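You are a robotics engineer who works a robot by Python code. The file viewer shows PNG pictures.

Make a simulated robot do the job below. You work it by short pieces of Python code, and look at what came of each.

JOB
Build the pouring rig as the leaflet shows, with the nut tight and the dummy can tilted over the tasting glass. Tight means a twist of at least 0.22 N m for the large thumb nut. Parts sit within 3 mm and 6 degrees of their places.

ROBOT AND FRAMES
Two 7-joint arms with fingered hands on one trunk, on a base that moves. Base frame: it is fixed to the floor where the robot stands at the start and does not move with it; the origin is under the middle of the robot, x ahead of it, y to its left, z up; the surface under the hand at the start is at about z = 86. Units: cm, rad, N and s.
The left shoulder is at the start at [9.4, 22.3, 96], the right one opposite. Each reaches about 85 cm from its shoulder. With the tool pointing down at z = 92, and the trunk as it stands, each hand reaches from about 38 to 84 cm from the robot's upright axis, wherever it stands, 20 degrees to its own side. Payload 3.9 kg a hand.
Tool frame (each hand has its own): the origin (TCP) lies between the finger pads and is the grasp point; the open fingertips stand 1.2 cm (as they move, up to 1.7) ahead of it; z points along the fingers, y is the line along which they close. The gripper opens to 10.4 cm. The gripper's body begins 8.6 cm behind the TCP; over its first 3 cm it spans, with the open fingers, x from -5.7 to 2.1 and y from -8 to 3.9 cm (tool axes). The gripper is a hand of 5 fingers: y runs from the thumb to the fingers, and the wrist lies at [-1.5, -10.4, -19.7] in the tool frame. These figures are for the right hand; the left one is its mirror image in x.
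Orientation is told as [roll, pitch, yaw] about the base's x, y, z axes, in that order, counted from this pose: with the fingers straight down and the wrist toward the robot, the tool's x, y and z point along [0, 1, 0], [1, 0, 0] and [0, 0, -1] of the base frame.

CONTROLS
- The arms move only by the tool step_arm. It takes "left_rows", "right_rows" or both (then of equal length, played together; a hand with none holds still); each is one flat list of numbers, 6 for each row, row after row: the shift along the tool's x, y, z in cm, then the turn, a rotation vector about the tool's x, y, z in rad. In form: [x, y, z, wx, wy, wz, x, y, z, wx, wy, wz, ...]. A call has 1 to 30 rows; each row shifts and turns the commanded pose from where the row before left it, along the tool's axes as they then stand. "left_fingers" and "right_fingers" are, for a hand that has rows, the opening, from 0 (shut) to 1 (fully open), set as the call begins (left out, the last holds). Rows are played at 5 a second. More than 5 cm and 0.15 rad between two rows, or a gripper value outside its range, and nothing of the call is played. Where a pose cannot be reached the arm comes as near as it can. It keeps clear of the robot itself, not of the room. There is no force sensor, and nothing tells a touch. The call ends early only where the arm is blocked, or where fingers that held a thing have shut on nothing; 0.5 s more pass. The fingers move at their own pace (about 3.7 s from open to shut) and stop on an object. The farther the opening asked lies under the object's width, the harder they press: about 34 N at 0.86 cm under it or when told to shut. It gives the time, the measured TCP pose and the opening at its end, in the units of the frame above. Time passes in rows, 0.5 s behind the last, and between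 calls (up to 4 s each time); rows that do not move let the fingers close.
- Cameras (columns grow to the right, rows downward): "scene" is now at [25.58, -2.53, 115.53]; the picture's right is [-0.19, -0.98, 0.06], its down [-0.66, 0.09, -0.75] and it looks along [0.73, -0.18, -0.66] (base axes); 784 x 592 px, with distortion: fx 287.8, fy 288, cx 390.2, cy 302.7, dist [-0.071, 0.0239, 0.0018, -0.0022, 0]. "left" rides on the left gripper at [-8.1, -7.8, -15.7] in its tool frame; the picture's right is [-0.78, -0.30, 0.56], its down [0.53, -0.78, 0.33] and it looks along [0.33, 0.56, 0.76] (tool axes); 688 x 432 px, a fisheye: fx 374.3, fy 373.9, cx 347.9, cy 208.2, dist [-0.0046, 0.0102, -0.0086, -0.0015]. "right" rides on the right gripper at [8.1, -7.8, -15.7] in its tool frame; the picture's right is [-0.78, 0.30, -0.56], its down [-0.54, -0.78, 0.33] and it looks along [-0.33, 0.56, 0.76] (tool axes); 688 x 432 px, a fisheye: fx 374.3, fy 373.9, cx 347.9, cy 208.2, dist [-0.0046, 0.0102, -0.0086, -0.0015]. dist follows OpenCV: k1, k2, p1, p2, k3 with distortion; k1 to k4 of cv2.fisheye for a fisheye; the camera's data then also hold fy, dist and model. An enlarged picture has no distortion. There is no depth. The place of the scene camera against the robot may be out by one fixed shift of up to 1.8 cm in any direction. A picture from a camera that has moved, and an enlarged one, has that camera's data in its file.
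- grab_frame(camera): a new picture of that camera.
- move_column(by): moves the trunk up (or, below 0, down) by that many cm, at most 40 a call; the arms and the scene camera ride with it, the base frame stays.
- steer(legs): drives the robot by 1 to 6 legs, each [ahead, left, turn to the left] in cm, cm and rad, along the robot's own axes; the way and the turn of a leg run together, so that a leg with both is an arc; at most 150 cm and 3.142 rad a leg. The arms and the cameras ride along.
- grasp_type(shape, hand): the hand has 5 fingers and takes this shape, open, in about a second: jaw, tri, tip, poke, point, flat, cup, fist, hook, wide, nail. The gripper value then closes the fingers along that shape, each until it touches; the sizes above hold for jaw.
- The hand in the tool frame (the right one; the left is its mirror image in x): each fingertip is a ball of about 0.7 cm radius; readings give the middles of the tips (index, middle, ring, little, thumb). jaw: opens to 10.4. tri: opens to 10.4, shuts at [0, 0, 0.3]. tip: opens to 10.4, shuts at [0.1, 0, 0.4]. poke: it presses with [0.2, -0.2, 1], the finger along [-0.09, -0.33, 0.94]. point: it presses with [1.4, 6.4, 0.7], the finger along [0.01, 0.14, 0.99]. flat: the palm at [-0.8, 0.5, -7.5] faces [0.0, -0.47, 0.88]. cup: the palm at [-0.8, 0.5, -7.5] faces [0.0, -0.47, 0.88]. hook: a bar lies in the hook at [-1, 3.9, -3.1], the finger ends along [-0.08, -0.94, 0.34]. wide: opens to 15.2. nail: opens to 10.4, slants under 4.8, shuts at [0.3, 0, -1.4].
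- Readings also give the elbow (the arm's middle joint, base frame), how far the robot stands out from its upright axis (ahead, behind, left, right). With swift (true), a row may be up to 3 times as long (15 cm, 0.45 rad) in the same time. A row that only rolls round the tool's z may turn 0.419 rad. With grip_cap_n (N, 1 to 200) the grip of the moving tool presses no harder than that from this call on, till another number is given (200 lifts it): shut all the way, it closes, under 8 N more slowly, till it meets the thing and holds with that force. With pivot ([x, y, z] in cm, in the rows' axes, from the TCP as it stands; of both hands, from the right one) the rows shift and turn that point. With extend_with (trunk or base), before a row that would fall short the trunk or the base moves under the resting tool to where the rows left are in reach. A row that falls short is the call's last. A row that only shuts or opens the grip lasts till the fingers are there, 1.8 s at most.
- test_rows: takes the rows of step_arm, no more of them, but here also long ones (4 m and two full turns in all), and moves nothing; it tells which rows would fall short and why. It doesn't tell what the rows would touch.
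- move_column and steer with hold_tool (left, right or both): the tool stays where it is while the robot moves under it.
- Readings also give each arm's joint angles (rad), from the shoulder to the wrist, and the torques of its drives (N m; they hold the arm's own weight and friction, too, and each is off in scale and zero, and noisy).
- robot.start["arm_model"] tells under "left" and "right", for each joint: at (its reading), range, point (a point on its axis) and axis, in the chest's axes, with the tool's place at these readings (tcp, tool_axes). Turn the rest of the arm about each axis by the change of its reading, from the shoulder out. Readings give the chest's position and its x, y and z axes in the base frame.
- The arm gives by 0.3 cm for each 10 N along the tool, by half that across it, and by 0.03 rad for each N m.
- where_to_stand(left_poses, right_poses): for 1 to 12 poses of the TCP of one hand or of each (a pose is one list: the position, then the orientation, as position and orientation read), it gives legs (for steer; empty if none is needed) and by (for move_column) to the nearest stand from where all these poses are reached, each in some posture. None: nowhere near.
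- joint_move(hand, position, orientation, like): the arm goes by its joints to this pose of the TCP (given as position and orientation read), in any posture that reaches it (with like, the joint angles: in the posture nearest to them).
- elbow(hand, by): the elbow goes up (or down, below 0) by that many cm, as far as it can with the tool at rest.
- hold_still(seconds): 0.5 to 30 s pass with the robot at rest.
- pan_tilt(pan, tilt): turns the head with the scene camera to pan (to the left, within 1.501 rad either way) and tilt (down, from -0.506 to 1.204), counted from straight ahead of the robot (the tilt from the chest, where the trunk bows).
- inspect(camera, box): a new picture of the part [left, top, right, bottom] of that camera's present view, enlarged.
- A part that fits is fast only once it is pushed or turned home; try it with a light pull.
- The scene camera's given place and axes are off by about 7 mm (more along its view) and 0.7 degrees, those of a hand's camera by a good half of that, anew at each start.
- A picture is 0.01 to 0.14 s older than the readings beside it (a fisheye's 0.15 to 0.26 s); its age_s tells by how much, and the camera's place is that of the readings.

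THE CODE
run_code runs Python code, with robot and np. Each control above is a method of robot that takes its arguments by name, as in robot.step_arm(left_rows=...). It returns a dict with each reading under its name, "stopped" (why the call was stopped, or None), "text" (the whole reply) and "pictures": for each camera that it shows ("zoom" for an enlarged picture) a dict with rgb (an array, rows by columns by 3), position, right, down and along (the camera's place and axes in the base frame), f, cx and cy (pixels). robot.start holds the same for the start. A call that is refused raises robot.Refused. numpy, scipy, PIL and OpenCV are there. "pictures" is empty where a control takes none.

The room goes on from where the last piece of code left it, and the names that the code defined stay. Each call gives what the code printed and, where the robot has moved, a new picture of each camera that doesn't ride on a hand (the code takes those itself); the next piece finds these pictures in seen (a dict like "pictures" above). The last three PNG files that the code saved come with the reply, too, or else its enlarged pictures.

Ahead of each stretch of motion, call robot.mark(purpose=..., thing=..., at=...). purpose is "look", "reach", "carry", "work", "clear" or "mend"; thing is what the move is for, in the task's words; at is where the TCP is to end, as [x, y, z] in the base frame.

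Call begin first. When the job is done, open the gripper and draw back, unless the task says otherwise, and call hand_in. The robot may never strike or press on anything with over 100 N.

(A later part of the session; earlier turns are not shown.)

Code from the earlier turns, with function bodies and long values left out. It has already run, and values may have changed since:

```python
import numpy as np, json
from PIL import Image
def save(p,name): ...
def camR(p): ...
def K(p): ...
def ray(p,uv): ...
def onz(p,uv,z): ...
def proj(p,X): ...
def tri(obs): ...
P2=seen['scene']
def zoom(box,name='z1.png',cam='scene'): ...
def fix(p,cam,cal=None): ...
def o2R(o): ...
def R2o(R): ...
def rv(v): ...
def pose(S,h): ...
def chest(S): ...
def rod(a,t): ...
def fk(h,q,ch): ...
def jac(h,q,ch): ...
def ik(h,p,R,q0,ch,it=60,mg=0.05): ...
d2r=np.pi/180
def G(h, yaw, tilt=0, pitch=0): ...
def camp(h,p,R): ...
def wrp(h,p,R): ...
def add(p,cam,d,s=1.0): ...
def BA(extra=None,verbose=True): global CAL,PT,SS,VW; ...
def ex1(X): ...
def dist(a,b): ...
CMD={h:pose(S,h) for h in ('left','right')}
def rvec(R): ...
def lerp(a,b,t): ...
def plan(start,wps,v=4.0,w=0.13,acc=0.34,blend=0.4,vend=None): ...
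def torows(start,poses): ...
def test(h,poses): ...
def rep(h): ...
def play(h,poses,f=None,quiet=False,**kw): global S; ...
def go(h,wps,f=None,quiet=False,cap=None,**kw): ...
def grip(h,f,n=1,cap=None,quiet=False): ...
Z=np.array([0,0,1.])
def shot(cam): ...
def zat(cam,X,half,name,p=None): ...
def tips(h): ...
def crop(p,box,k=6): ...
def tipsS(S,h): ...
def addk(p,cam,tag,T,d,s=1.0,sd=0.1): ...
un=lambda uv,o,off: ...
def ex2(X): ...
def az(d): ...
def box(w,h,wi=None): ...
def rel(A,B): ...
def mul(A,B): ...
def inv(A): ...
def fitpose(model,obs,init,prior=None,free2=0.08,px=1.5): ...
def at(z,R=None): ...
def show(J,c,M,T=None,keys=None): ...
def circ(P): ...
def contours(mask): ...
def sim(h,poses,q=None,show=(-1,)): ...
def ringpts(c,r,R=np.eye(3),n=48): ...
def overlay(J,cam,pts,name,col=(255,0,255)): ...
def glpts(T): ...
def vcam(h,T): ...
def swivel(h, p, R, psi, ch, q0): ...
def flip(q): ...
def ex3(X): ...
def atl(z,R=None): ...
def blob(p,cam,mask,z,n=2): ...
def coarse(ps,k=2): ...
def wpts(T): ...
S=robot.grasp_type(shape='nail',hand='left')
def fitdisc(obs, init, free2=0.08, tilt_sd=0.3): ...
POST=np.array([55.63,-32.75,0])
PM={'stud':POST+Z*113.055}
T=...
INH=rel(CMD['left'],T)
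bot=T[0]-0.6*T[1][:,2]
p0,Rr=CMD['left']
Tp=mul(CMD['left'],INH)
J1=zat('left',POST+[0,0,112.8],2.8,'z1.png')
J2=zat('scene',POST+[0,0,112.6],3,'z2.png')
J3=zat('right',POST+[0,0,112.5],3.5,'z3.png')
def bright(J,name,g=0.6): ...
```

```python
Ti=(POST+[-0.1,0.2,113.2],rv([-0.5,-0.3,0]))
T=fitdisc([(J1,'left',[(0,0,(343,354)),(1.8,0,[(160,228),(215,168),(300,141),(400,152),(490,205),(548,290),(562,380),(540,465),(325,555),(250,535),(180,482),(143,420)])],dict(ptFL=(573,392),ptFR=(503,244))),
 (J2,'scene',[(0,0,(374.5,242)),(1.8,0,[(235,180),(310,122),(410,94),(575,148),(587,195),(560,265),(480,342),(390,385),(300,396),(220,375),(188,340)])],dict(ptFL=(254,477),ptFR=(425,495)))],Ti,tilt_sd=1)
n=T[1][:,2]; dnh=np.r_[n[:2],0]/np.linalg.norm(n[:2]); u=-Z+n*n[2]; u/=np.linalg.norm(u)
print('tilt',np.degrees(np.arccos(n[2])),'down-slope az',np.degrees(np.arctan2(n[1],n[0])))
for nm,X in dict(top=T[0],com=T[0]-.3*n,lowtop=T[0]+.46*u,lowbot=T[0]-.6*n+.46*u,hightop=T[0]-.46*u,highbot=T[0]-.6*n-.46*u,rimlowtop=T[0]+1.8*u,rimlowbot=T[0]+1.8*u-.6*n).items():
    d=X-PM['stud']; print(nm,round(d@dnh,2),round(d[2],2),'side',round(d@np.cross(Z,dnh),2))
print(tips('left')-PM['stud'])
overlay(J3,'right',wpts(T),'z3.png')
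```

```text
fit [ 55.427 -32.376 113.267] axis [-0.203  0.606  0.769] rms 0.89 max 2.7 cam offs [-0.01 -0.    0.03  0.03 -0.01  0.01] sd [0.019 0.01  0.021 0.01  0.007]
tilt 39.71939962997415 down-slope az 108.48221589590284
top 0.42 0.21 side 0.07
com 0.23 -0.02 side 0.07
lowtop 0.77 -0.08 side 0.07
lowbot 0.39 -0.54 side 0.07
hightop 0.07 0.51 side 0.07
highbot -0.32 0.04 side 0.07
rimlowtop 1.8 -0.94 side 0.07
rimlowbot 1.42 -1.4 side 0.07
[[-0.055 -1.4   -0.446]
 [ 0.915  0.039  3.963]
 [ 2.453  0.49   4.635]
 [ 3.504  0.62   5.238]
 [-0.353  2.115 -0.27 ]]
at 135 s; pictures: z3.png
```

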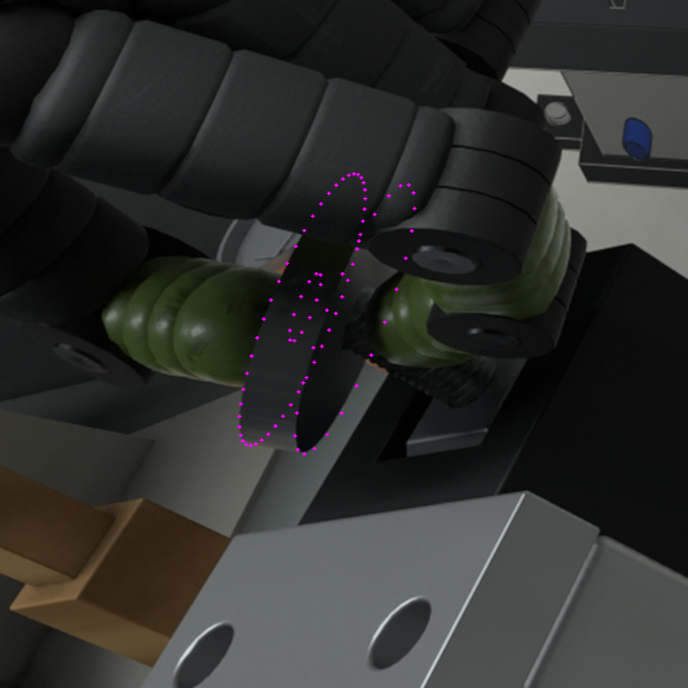

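```python
p0,Rr=CMD['left']; ty=az(-84)
robot.mark(purpose='mend',thing='washer',at=[float(x) for x in p0+0.42*ty+1.05*Z])
ps=[(p0+a*ty+b*Z,Rr) for a,b in ((0.22,0.03),(0.38,0.13),(0.38,0.33),(0.38,0.55))]
st_=play('left',ps,f=0.32); print(S['left_fingertips'])
if st_: CMD['left']=pose(S,'left')
J1=zat('left',POST+[0,0,112.8],2.8,'z1.png')
J2=zat('scene',POST+[0,0,112.6],3,'z2.png')
J3=zat('right',POST+[0,0,112.5],3.5,'z3.png')
for J,c,n in ((J1,'left','z1.png'),(J2,'scene','z2.png'),(J3,'right','z3.png')): bright(J,n); show(J,c,PM,None,['stud','ptFL','ptFR'])
```

```text
left t 137.3 pos [ 55.66 -32.96 111.76] err [-0.12   0.038 -0.02 ] rot err [ 0. -1. -0.] w 3.41 stopped None
  q [1.522, 0.197, -0.979, 1.459, 1.532, -1.567, -0.241] tq [15.7, -0.86, 5.43, 1.26, 0.06, 0.65, 0.17] elbow [44.34, -0.58, 116.59]
[[-0.22, 2.25, -1.44], [0.96, -0.33, -4.64], [2.47, -0.69, -5.56], [3.71, -0.76, -6.12], [-0.13, -2.51, -1.54]]
{'stud': (327, 327), 'ptFL': (571, 389), 'ptFR': (499, 238)}
{'stud': (405, 253), 'ptFL': (248, 480), 'ptFR': (423, 499)}
{'stud': (344, 300), 'ptFL': (415, 437), 'ptFR': (493, 424)}
at 137 s; pictures: scene, z1.png, z2.png, z3.png
```

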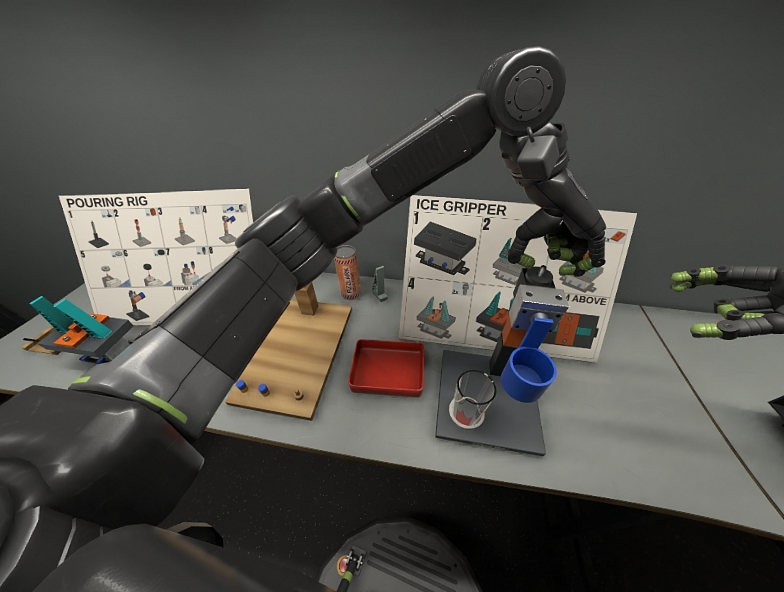

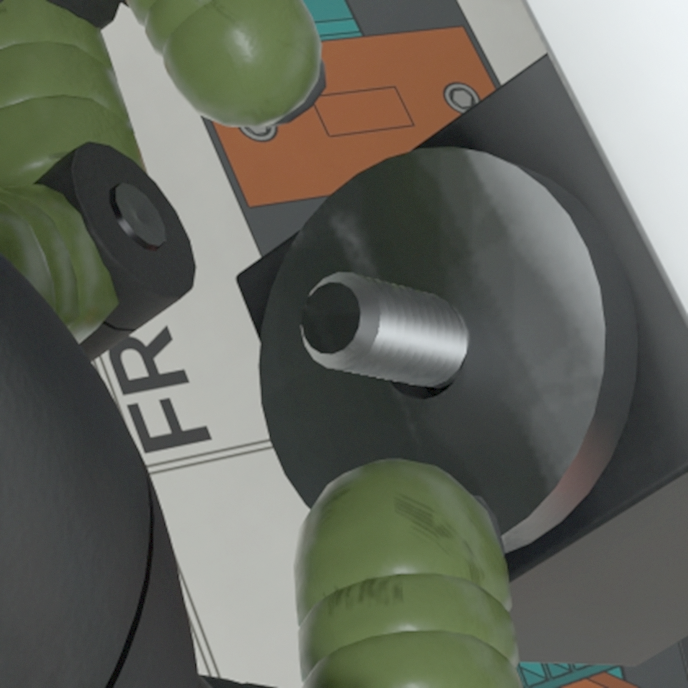

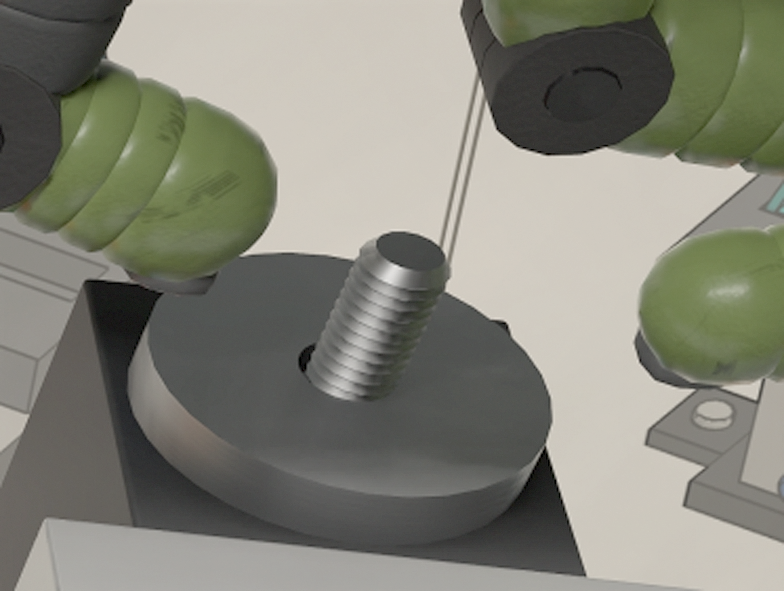

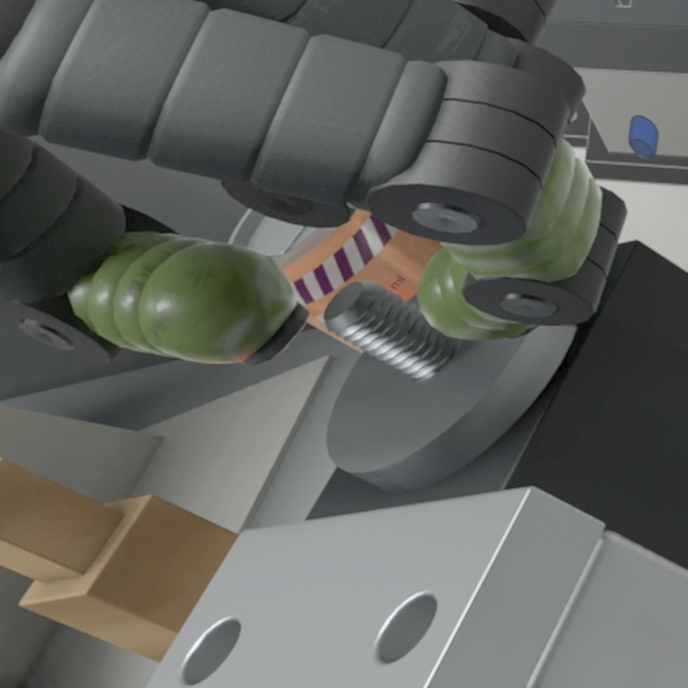

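```python
q=fix(P2,'scene'); print('ice gripper',onz(q,[(291,380),(258,396),(225,385)],86.3))
NU=np.array([34.25,25.21,87.7]); Rn=G('left',-25,0)
p0,Rr=CMD['left']; pre=NU+Z*4
ps=plan(CMD['left'],[(p0+Z*7,Rr),(np.array([46,-5,114.]),lerp((p0,Rr),(p0,Rn),0.3)[1]),(pre+Z*10,Rn),(pre,Rn)],blend=0.4,v=4.4)
Rs=G('left',30,0)
back=[(NU,Rn),(NU+Z*14,Rn),(np.array([47,-8,117.]),G('left',0,0)),(POST+Z*118,Rs),(POST+Z*114,Rs)]
r=test('left',ps+back); sim('left',ps+back,show=(len(ps),-1))
assert r['text'].startswith('every row is in reach')
robot.mark(purpose='reach',thing='large thumb nut',at=[34.25,25.2,87.45])
play('left',ps,f=0.45)
S=robot.grasp_type(shape='tri',hand='left'); print(S['left_fingertips'])
U1=zat('left',NU+Z*0.5,5,'z1.png')
U2=zat('scene',NU+Z*1,6,'z2.png')
U3=zat('scene',POST+[-1.5,0,111.5],5,'z3.png')
def npts(T): return [ringpts(T[0],1.7,T[1]),ringpts(T[0],.435,T[1],n=12),ringpts(T[0]-1.15*T[1][:,2],1.7,T[1],n=24)]
overlay(U1,'left',npts((NU,np.eye(3))),'z1.png'); overlay(U2,'scene',npts((NU,np.eye(3))),'z2.png')
show(U3,'scene',PM,None,['stud','PholeL','PholeR'])
```

```text
ice gripper [[34.677 40.867 86.3  ]
 [30.196 43.078 86.3  ]
 [28.587 50.369 86.3  ]]
25 rows: every row is in reach
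left fingertips at the last pose, as now bent (base frame): [[57.7, -31.7, 115.4], [54.8, -32.1, 118.6], [53.7, -30.9, 119.6], [53.0, -29.9, 120.2], [53.5, -34.1, 115.5]]
20 q [ 1.12  2.03 -1.68  1.89  2.31 -0.54 -1.12] err 0.01 elbow [  1.  25. 124.] wrist [ 25.  31. 107.]
-1 q [-1.1   2.52  1.67  1.9   1.42 -1.77  2.18] err 21.05 elbow [ 34.  12. 135.] wrist [ 45. -16. 137.]
left t 142.4 pos [34.49 25.24 91.45] err [ 0.24  0.03 -0.25] rot err [-2. -7. -2.] w 4.67 stopped None
  q [1.159, 2.082, -1.583, 1.923, 2.251, -0.653, -1.012] tq [-1.15, 6.09, 5.65, -0.23, 0.3, 0.31, 0.24] elbow [-0.74, 24.45, 124.15]
[[-0.84, 5.41, 0.41], [0.87, 5.23, 0.41], [2.46, -0.66, -5.52], [3.71, -0.76, -6.12], [-0.09, -5.95, 0.29]]
{'stud': (420, 167), 'PholeL': (288, 405), 'PholeR': (551, 435)}
at 143 s; pictures: scene, z3.png, z1.png, z2.png
```

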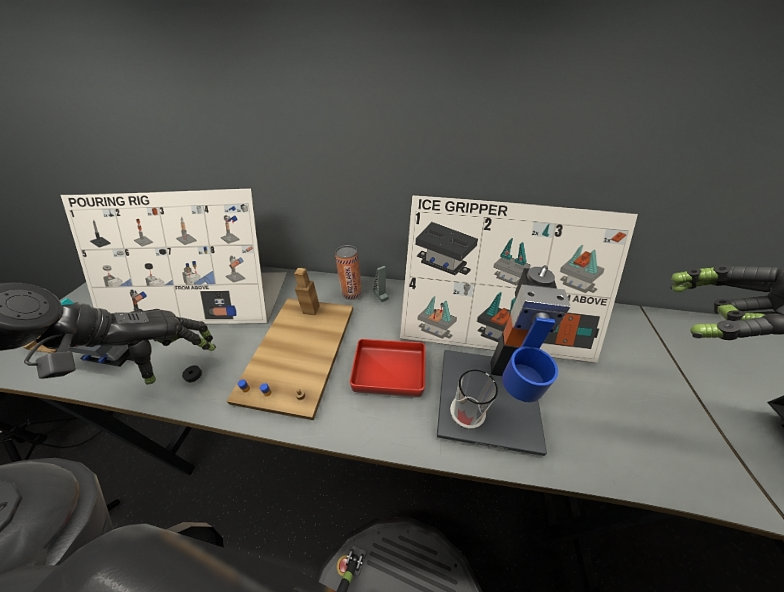

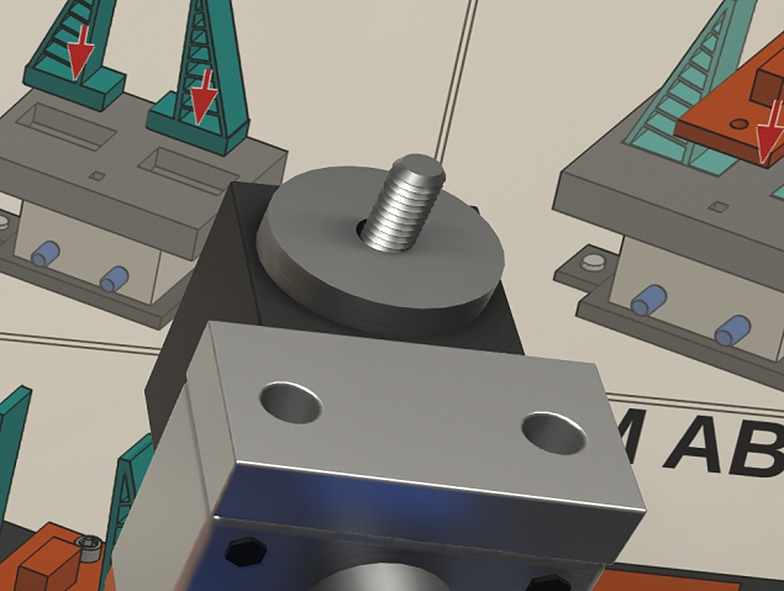

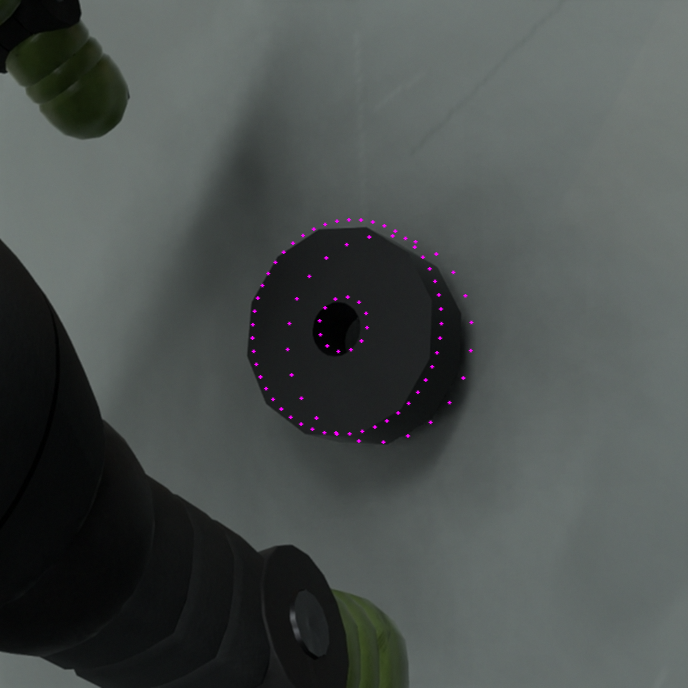

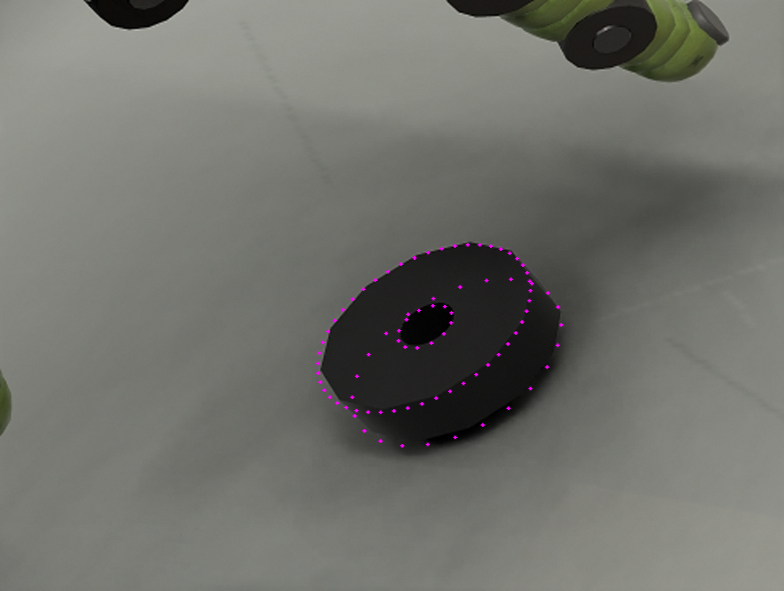

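```python
def sync(h,g=0.7):
    CMD[h]=lerp(CMD[h],pose(S,h),g)
sync('left')
NU,e=tri([(fix(U1,'left'),(336.5,329)),(fix(U2,'scene'),(426.5,324))]); print(NU,e)
gn=NU-0.35*Z+0.15*az(-25)
down=plan(CMD['left'],[(gn,Rn)],v=0.9,acc=0.4)
INH=rel((gn,Rn),(NU,np.eye(3)))
Rturn=rv(Z*55*d2r)
hov=atl(113.05+1.75+0.6,Rturn)
for via in ([40,22,108],[44,18,104],[42,10,100]):
    ps=plan((gn,Rn),[(gn+Z*9,Rn),(np.array(via,float),Rn),(np.array([50,-12,119.]),G('left',5,0)),(hov[0]+Z*3.5,hov[1]),hov],v=4.4)
    r=test('left',[(gn,Rn)]+ps); sim('left',down+ps,show=(10,13,16,-1))
```

```text
[34.35  25.367 87.554] [array([0.6, 0.2]), array([ 0.1, -0.6])]
22 rows: every row is in reach
left fingertips at the last pose, as now bent (base frame): [[60.8, -30.7, 114.6], [59.9, -29.2, 114.6], [53.9, -30.9, 120.5], [53.2, -29.9, 121.2], [50.6, -35.6, 114.8]]
10 q [ 1.09  2.12 -1.28  1.96  2.22 -0.83 -0.8 ] err 0.0 elbow [ -2.  24. 126.] wrist [ 27.  30. 120.]
13 q [ 0.92  2.06 -0.79  2.07  2.08 -0.93 -0.28] err 0.01 elbow [  2.  25. 128.] wrist [ 32.  22. 129.]
16 q [ 0.38  1.99 -0.01  2.25  1.8  -1.02  0.51] err 0.0 elbow [  9.  25. 131.] wrist [ 35.   9. 133.]
-1 q [-1.1   2.52  1.68  1.88  1.43 -1.77  2.17] err 21.41 elbow [ 34.  13. 135.] wrist [ 45. -15. 137.]
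22 rows: every row is in reach
left fingertips at the last pose, as now bent (base frame): [[60.8, -30.7, 114.5], [59.9, -29.2, 114.5], [53.9, -30.9, 120.4], [53.2, -29.9, 121.1], [50.6, -35.6, 114.7]]
10 q [ 1.06  2.09 -1.28  1.99  2.17 -0.77 -0.75] err 0.0 elbow [ -0.  25. 126.] wrist [ 29.  29. 118.]
13 q [ 0.87  1.93 -0.79  2.1   1.9  -0.88 -0.14] err 0.01 elbow [  5.  26. 126.] wrist [ 35.  20. 125.]
16 q [ 0.89  1.28 -0.25  2.25  1.42 -1.66  0.59] err 0.0 elbow [ 21.  26. 113.] wrist [ 37.   8. 131.]
-1 q [ 1.98  0.01 -1.49  1.46  1.33 -1.93  1.87] err 0.0 elbow [ 42.  -7. 130.] wrist [ 46. -37. 135.]
21 rows: every row is in reach
left fingertips at the last pose, as now bent (base frame): [[60.8, -30.7, 114.6], [59.9, -29.2, 114.6], [53.9, -30.9, 120.5], [53.2, -29.9, 121.2], [50.6, -35.6, 114.8]]
10 q [ 1.03  2.11 -1.3   2.08  2.13 -0.68 -0.69] err 0.01 elbow [ -1.  24. 127.] wrist [ 28.  26. 117.]
13 q [ 0.75  1.97 -0.79  2.31  1.7  -0.7   0.1 ] err 0.02 elbow [  5.  26. 128.] wrist [ 33.  15. 121.]
16 q [ 0.94  1.14 -0.33  2.37  1.32 -1.75  0.75] err 0.01 elbow [ 24.  24. 111.] wrist [ 36.   3. 129.]
-1 q [ 1.98  0.01 -1.49  1.46  1.32 -1.94  1.87] err 0.0 elbow [ 42.  -7. 130.] wrist [ 46. -37. 135.]
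at 143 s; pictures: scene
```

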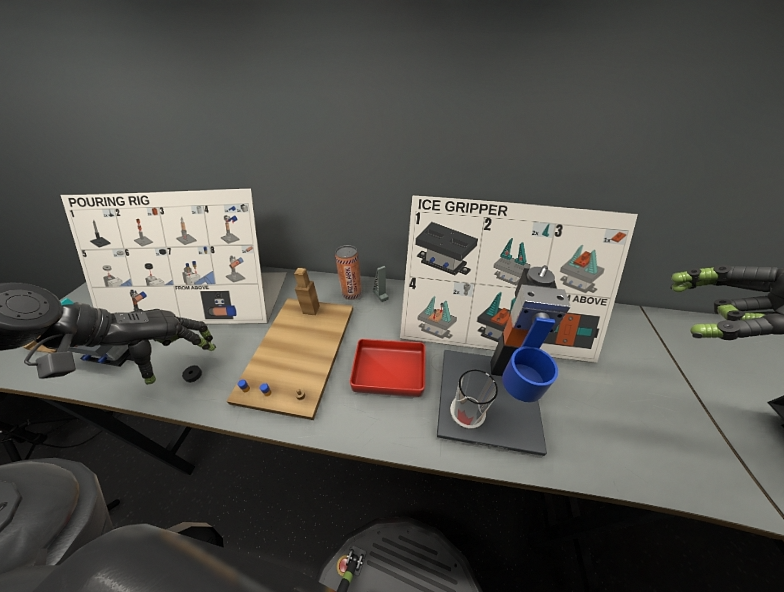

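```python
NU[2]=87.6; gn=np.r_[NU[:2],87.38]+0.15*az(-25)
robot.mark(purpose='reach',thing='large thumb nut',at=[float(x) for x in gn])
assert not go('left',[(gn,Rn)],f=0.47,v=0.8,acc=0.4)
grip('left',0,2,cap=14); print(S['left_fingertips'])
U1=zat('left',NU,4,'z1.png'); U2=zat('scene',NU,5,'z2.png')
bright(U1,'z1.png'); bright(U2,'z2.png')
print(proj(fix(U1,'left'),NU),proj(fix(U2,'scene'),NU))
```

```text
left t 145.2 pos [34.43 25.3  87.42] err [-0.056 -0.004  0.04 ] rot err [ 3. -4. -1.] w 4.91 stopped None
  q [1.183, 2.021, -1.716, 1.89, 2.26, -0.557, -1.082] tq [-0.26, 6.24, 5.92, 0.48, 0.25, 0.39, 0.19] elbow [0.76, 25.59, 123.13]
left t 147.1 pos [34.42 25.3  87.42] err [-0.066 -0.004  0.04 ] rot err [ 5. -4. -1.] w 2.54 stopped None
  q [1.183, 2.023, -1.716, 1.89, 2.26, -0.557, -1.082] tq [-0.39, 5.74, 5.53, 0.32, 0.26, 0.37, 0.2] elbow [0.66, 25.1, 122.77]
[[-0.87, 1.98, 0.4], [0.9, 1.96, 0.35], [2.54, -0.84, -6.23], [3.61, -0.72, -6.77], [-0.13, -2.09, 0.3]]
[344.051 325.887] [389.652 294.102]
at 147 s; pictures: scene, z1.png, z2.png
```

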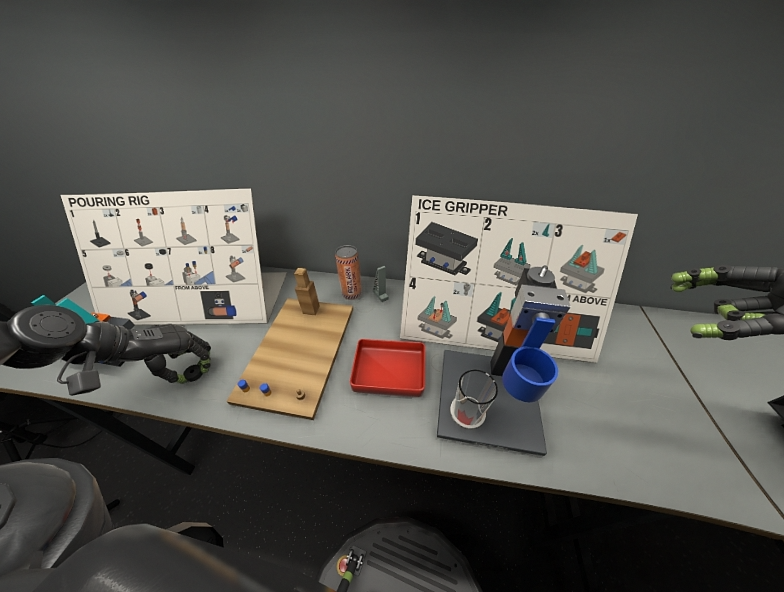

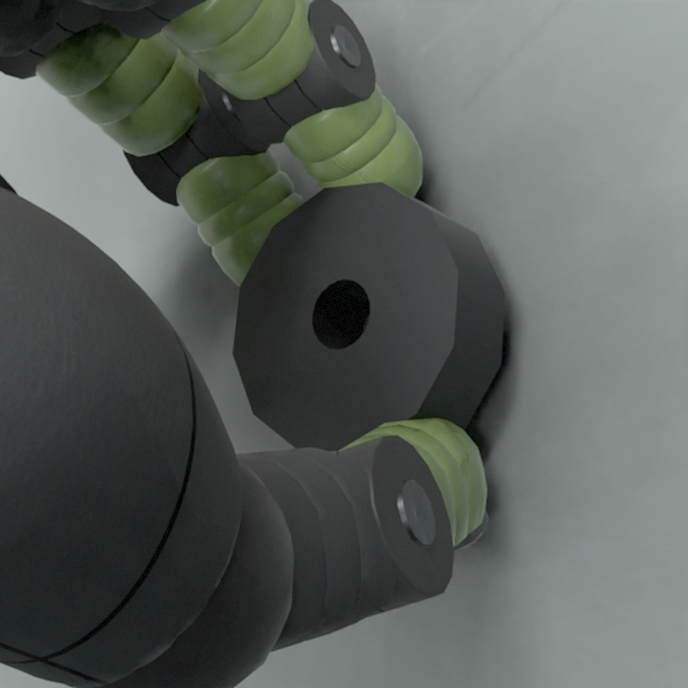

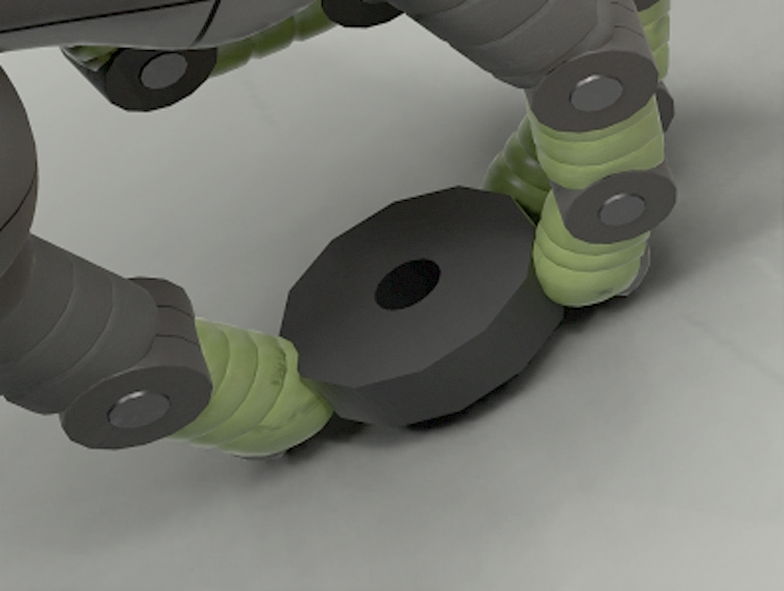

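```python
X,e=tri([(fix(U1,'left'),(341,314)),(fix(U2,'scene'),(407,284))]); print(X,e)
INH=rel(CMD['left'],(X,np.eye(3))); print(INH[0])
Rturn=rv(Z*65*d2r)
hov=atl(113.05+1.6+0.7,Rturn)
ps=plan((gn,Rn),[(gn+Z*9,Rn),(np.array([44,18,104.]),Rn),(np.array([50,-12,119.]),G('left',5,0)),(hov[0]+Z*3.5,hov[1]),hov],v=4.2,acc=0.25)
r=test('left',ps); assert r['text'].startswith('every row is in reach')
robot.mark(purpose='carry',thing='large thumb nut',at=[float(x) for x in hov[0]-Z])
st_=play('left',ps); print(S['left_fingertips']); print([l for l in S['text'].split('\n') if 'allow' in l])
Tp=mul(CMD['left'],INH)
def three(zc=113.3,hl=5,g=0.65):
    global J1,J2,J3
    J1=zat('left',POST+[-1.0,0,zc],hl,'z1.png'); J2=zat('scene',POST+[-1.0,0,zc],hl,'z2.png'); J3=zat('right',POST+[-0.8,0,zc],hl-.5,'z3.png')
    for J,c,n in ((J1,'left','z1.png'),(J2,'scene','z2.png'),(J3,'right','z3.png')):
        bright(J,n,g); print(c,proj(fix(J,c),Tp[0]).round(0),end=' '); show(J,c,PM,None,['stud','PholeL','PholeR','PbBL','PbBR','PhBL','PhBR'])
three()
```

```text
[34.57  25.319 87.521] [array([-1.7, -0.4]), array([0.1, 1.5])]
[ 0.049  0.07  -0.141]
22 rows: every row is in reach
left fingertips at the last pose, as now bent (base frame): [[57.7, -32.2, 114.7], [56.4, -30.9, 114.7], [53.4, -31.4, 121.3], [52.7, -30.5, 121.9], [54.0, -34.3, 114.8]]
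left t 153.1 pos [ 55.64 -32.65 115.23] err [0.032 0.182 0.021] rot err [-1. -2. -1.] w 2.55 stopped None
  q [2.14, -0.037, -1.672, 1.407, 1.545, -1.864, 2.032] tq [13.75, 3.56, 4.84, -1.98, -0.71, -0.35, 0.29] elbow [39.93, -8.42, 134.69]
[[-0.96, 1.92, 0.33], [0.9, 1.96, 0.35], [2.48, -0.54, -6.56], [3.78, -0.55, -7.09], [-0.04, -2.05, 0.27]]
["left joints allow a turn about the tool's z of: [3.316, -0.698]"]
left [282. 228.] {'stud': (363, 258), 'PholeL': (298, 498), 'PholeR': (499, 537), 'PbBL': (343, 168), 'PbBR': (541, 170), 'PhBL': (266, 387), 'PhBR': (569, 429)}
scene [431. 154.] {'stud': (376, 273), 'PholeL': (246, 506), 'PholeR': (504, 535), 'PbBL': (190, 287), 'PbBR': (431, 311), 'PhBL': (166, 426), 'PhBR': (547, 468)}
right [322. 214.] {'stud': (438, 282), 'PholeL': (344, 532), 'PholeR': (484, 516), 'PbBL': (514, 265), 'PbBR': (649, 236), 'PhBL': (366, 448), 'PhBR': (574, 417)}
at 153 s; pictures: scene, z1.png, z2.png, z3.png
```

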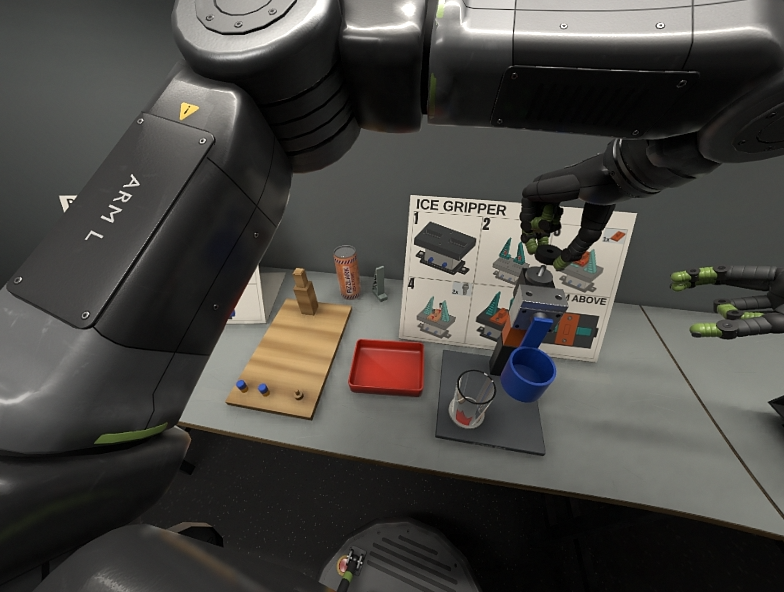

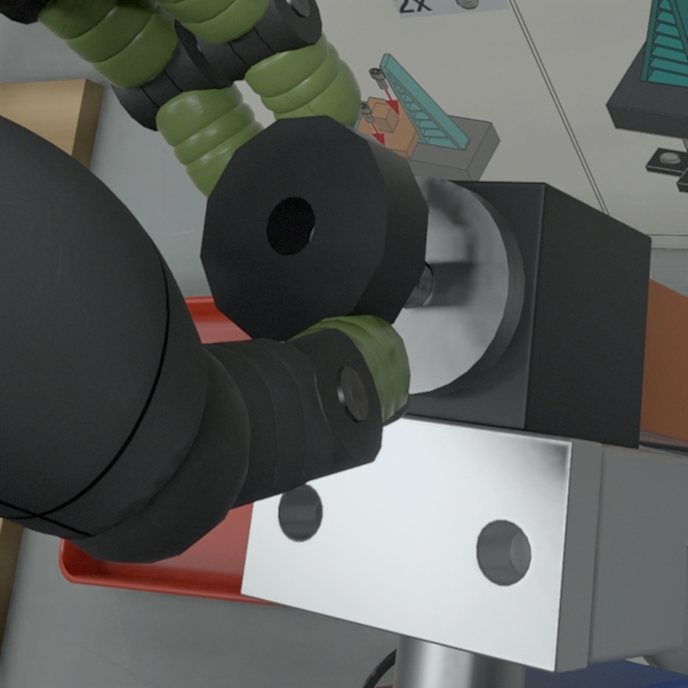

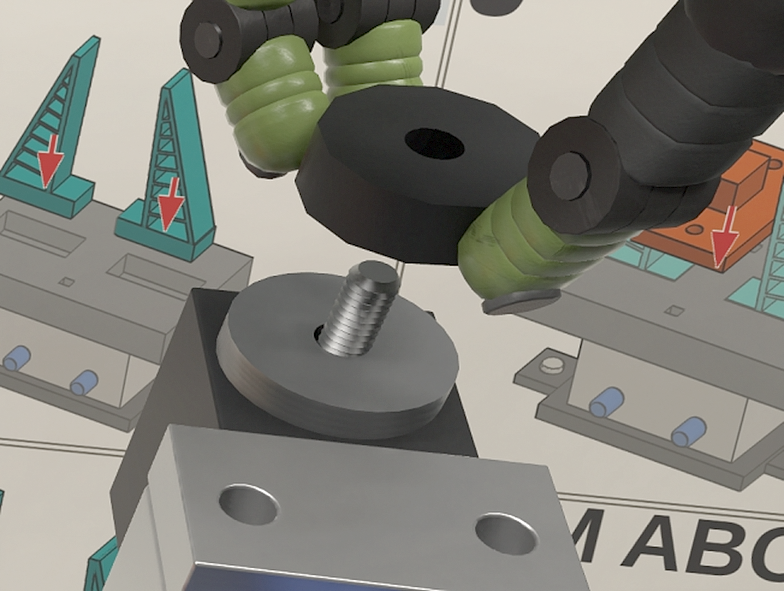

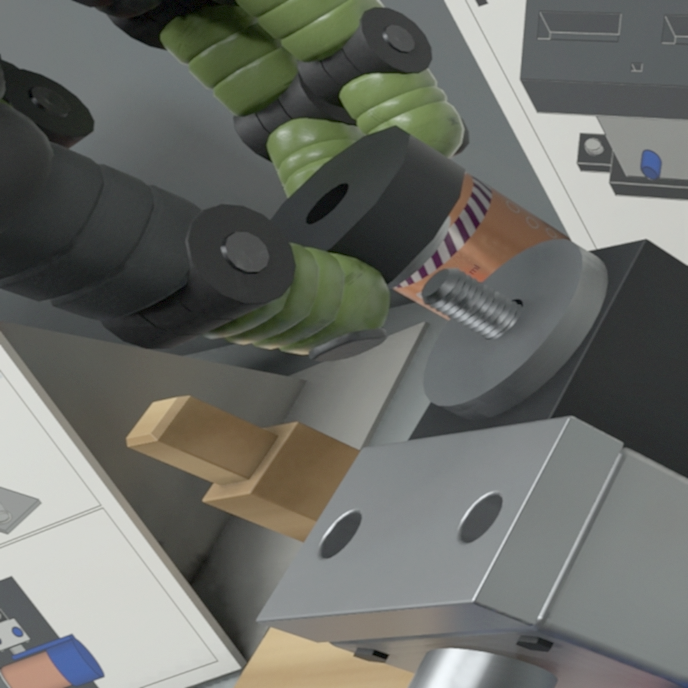

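```python
T=fitdisc([(J1,'left',[(0,0,(291,226)),(1.7,0,[(326,115),(366,140),(387,191),(383,256),(216,308),(200,258),(207,198),(235,148),(278,119)]),(1.7,-1.1,[(407,160),(428,208),(424,267)])],dict(PholeL=(300.5,513),PholeR=(504,552.5),PbBR=(544,183),PhBR=(571,441),PhFR=(555,671),PhFL=(242,593))),
 (J2,'scene',[(0,0,(435,143.5)),(1.7,0,[(317,123),(334,97),(380,84),(440,88),(495,105),(538,133),(425,204),(364,184),(327,155)]),(1.7,-1.1,[(296,182),(305,213),(343,242),(403,262)])],dict(stud=(377,271.5),PbBL=(192,288),PholeL=(249,504.5),PholeR=(506.5,534))),
 (J3,'right',[(0,0,(327,203)),(1.7,0,[(394,126),(411,137)])],dict(PbBR=(645,239),PholeL=(340.5,534.5),PholeR=(480.5,517.5),PhBR=(569,416)))],Tp)
print('bottom',T[0]-1.6*T[1][:,2]-POST)
```

```text
fit [ 55.881 -32.772 115.364] axis [-0.012  0.021  1.   ] rms 0.78 max 2.3 cam offs [-0.18 -0.09 -0.04  0.01 -0.03  0.01 -0.04  0.07  0.01] sd [0.011 0.011 0.011 0.009 0.008]
bottom [  0.27   -0.055 113.764]
at 153 s; pictures: none, as the robot has not moved
```

```python
INH=rel(CMD['left'],T)
def upright(R): 
    n=R[:,2]; a=np.cross(n,Z); return rv(a/ max(np.linalg.norm(a),1e-9)*np.arccos(np.clip(n[2],-1,1)))@R
RN=upright(T[1])
go('left',[atl(113.25+1.6,RN)],v=0.35,acc=0.6)
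Tp=mul(CMD['left'],INH); three()
```

```text
left t 154.2 pos [ 55.28 -32.7  114.67] err [-0.076  0.107 -0.027] rot err [ 4.  1. -2.] w 2.55 stopped None
  q [2.135, -0.052, -1.679, 1.396, 1.552, -1.881, 2.023] tq [13.92, 3.52, 4.62, -2.7, -0.84, -0.32, 0.18] elbow [40.23, -9.12, 134.74]
left [297. 235.] {'stud': (364, 257), 'PholeL': (305, 498), 'PholeR': (502, 535), 'PbBL': (349, 169), 'PbBR': (543, 168), 'PhBL': (274, 388), 'PhBR': (571, 426)}
scene [417. 181.] {'stud': (375, 273), 'PholeL': (245, 506), 'PholeR': (502, 535), 'PbBL': (188, 287), 'PbBR': (429, 311), 'PhBL': (165, 426), 'PhBR': (546, 468)}
right [347. 230.] {'stud': (437, 282), 'PholeL': (343, 533), 'PholeR': (483, 516), 'PbBL': (513, 265), 'PbBR': (648, 237), 'PhBL': (365, 448), 'PhBR': (573, 417)}
at 154 s; pictures: scene, z1.png, z2.png, z3.png
```

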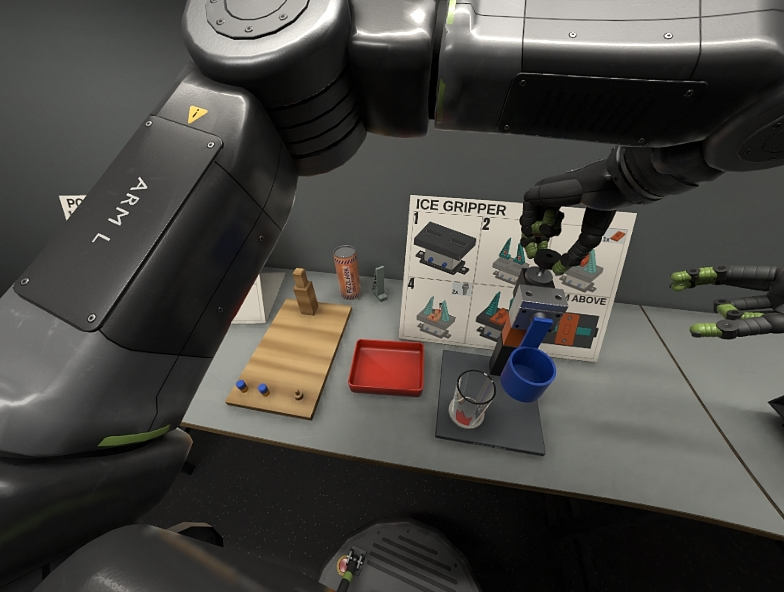

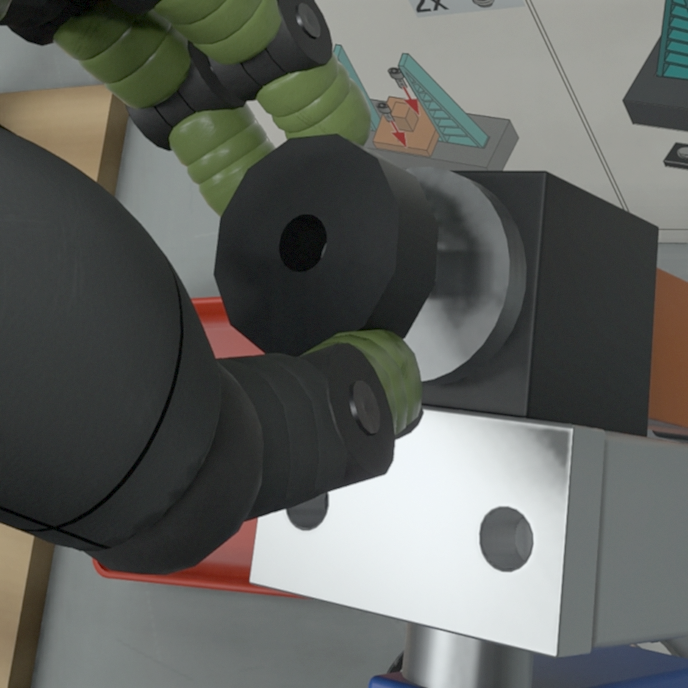

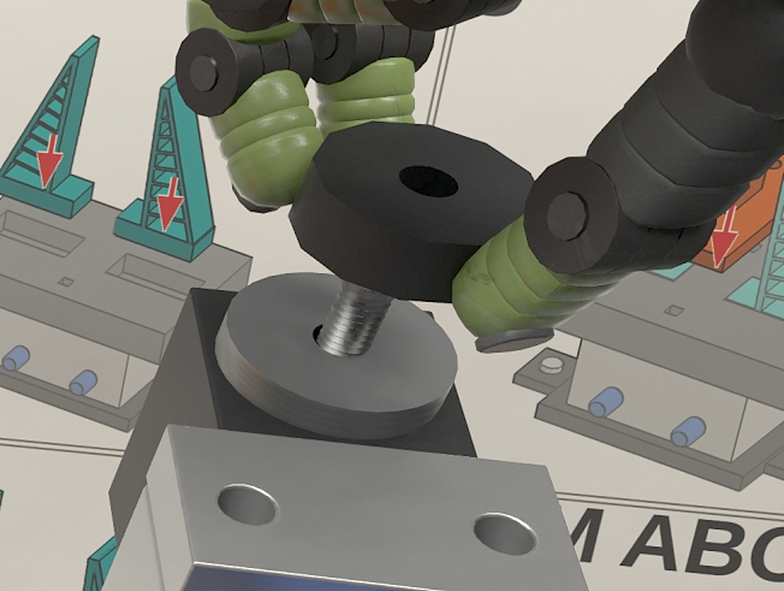

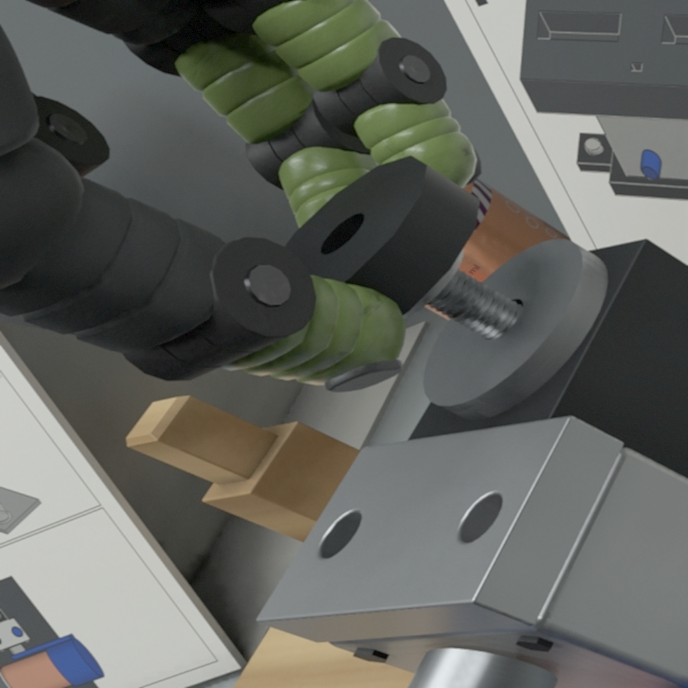

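```python
T=fitdisc([(J1,'left',[(0,0,(303,242.5)),(1.7,0,[(339,133),(380,160),(400,211),(395,275),(229,321),(213,270),(221,212),(249,164),(292,136)]),(1.7,-1.1,[(420,180),(438,228),(433,286)])],dict(PholeR=(507,539),PbBR=(545,172),PhBR=(573,428),PhFR=(558,656),PhFL=(250,582))),
 (J2,'scene',[(0,0,(429,181.5)),(1.7,0,[(311,160),(328,134),(374,121),(433,126),(488,143),(531,173),(417,242),(357,222),(320,191)]),(1.7,-1.1,[(288,217),(298,249),(335,278),(395,298)])],dict(PbBL=(191,288),PholeL=(248,504.5),PholeR=(505.5,534))),
 (J3,'right',[(0,0,(342,234)),(1.7,0,[(409,156),(427,167)])],dict(PbBR=(645,239),PholeL=(340.5,534.5),PholeR=(480.5,517.5),PhBR=(569,416)))],Tp)
print('bottom',T[0]-1.6*T[1][:,2]-POST)
INH=rel(CMD['left'],T); print(INH[0], rel(pose(S,'left'),T)[0])
q=fix(J1,'left'); 
# where the nut's axis lies in the tool frame, from the hand camera alone
def intool(J,uv,z,h='left'):
    q=fix({**vcam(h,(np.zeros(3),np.eye(3))),'f':J['f'],'fy':J['f'],'cx':J['cx'],'cy':J['cy']},h); q.pop('dist'); q.pop('model'); return onz(q,uv,z)
print(intool(J1,(303,242.5),-0.15))
for rows,kw in (([0,0,0.01,0,0,0.3]*11,dict(pivot=[0,0.1,0])),([0,0,0.01,0,0,0.3]*11,{}),([0.02,0.01,0.01,0,0,0.3]*11,{})):
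    try: print(robot.test_rows(left_rows=rows,**kw)['text'])
    except Exception as e: print('ERR',e)
```

```text
fit [ 55.557 -32.845 114.88 ] axis [-0.009 -0.003  1.   ] rms 0.82 max 2.1 cam offs [-0.02 -0.06 -0.01  0.01 -0.04  0.01 -0.02  0.07 -0.  ] sd [0.011 0.012 0.012 0.009 0.008]
bottom [ -0.058  -0.091 113.28 ]
[-0.154  0.131 -0.187] [-0.283  0.121 -0.217]
[ 0.001  0.013 -0.15 ]
every row is in reach
left fingertips at the last pose, as now bent (base frame): [[53.4, -32.9, 114.1], [54.3, -34.4, 114.1], [57.3, -34.7, 121.0], [58.0, -35.7, 121.5], [57.3, -31.6, 114.2]]
every row is in reach
left fingertips at the last pose, as now bent (base frame): [[53.2, -33.0, 114.1], [54.1, -34.5, 114.1], [57.1, -34.8, 121.0], [57.8, -35.8, 121.5], [57.1, -31.7, 114.2]]
every row is in reach
left fingertips at the last pose, as now bent (base frame): [[53.4, -33.0, 114.1], [54.3, -34.5, 114.1], [57.3, -34.8, 121.0], [58.0, -35.8, 121.5], [57.3, -31.7, 114.2]]
at 154 s; pictures: scene
```

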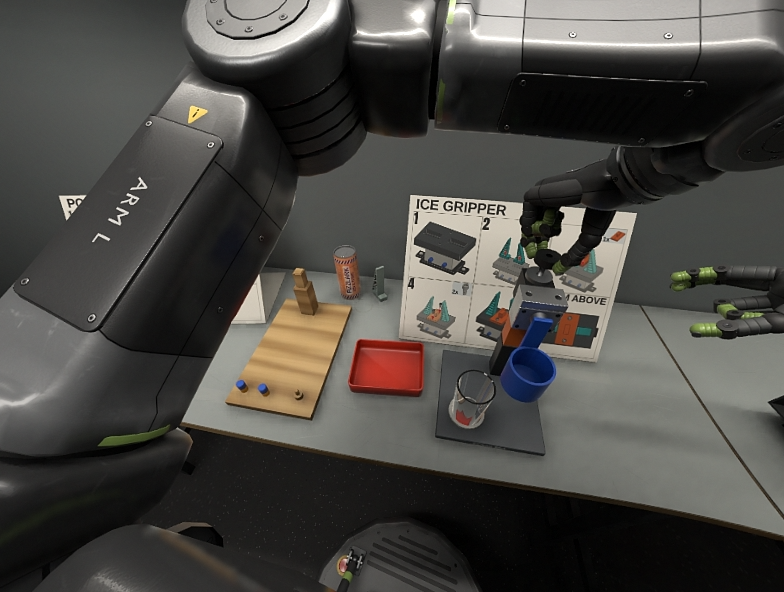

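```python
p0,Rr=CMD['left']
p1=p0+[0.05,0.08,-0.15]
st_=play('left',[(p1,Rr),(p1-0.13*Z,Rr),(p1-0.28*Z,Rr),(p1-0.42*Z,Rr)]); print(S['left_fingertips'])
Tp=mul(CMD['left'],INH); three(); print(Tp[0])
```

```text
left t 155.2 pos [ 55.38 -32.63 114.05] err [-0.026  0.097 -0.077] rot err [ 4.  1. -2.] w 2.55 stopped None
  q [2.124, -0.049, -1.684, 1.408, 1.545, -1.874, 2.032] tq [13.16, 3.83, 4.4, -2.03, -0.87, -0.25, 0.22] elbow [40.2, -8.82, 134.26]
[[-0.96, 1.92, 0.33], [0.9, 1.96, 0.35], [2.48, -0.54, -6.56], [3.78, -0.55, -7.09], [-0.04, -2.05, 0.27]]
left [321. 244.] {'stud': (367, 258), 'PholeL': (309, 498), 'PholeR': (505, 536), 'PbBL': (354, 169), 'PbBR': (547, 168), 'PhBL': (279, 387), 'PhBR': (575, 427)}
scene [406. 210.] {'stud': (375, 272), 'PholeL': (246, 506), 'PholeR': (503, 535), 'PbBL': (189, 287), 'PbBR': (430, 311), 'PhBL': (165, 426), 'PhBR': (547, 468)}
right [374. 247.] {'stud': (436, 282), 'PholeL': (342, 533), 'PholeR': (482, 516), 'PbBL': (513, 265), 'PbBR': (647, 236), 'PhBL': (364, 448), 'PhBR': (572, 417)}
[ 55.607 -32.765 114.31 ]
at 155 s; pictures: scene, z1.png, z2.png, z3.png
```

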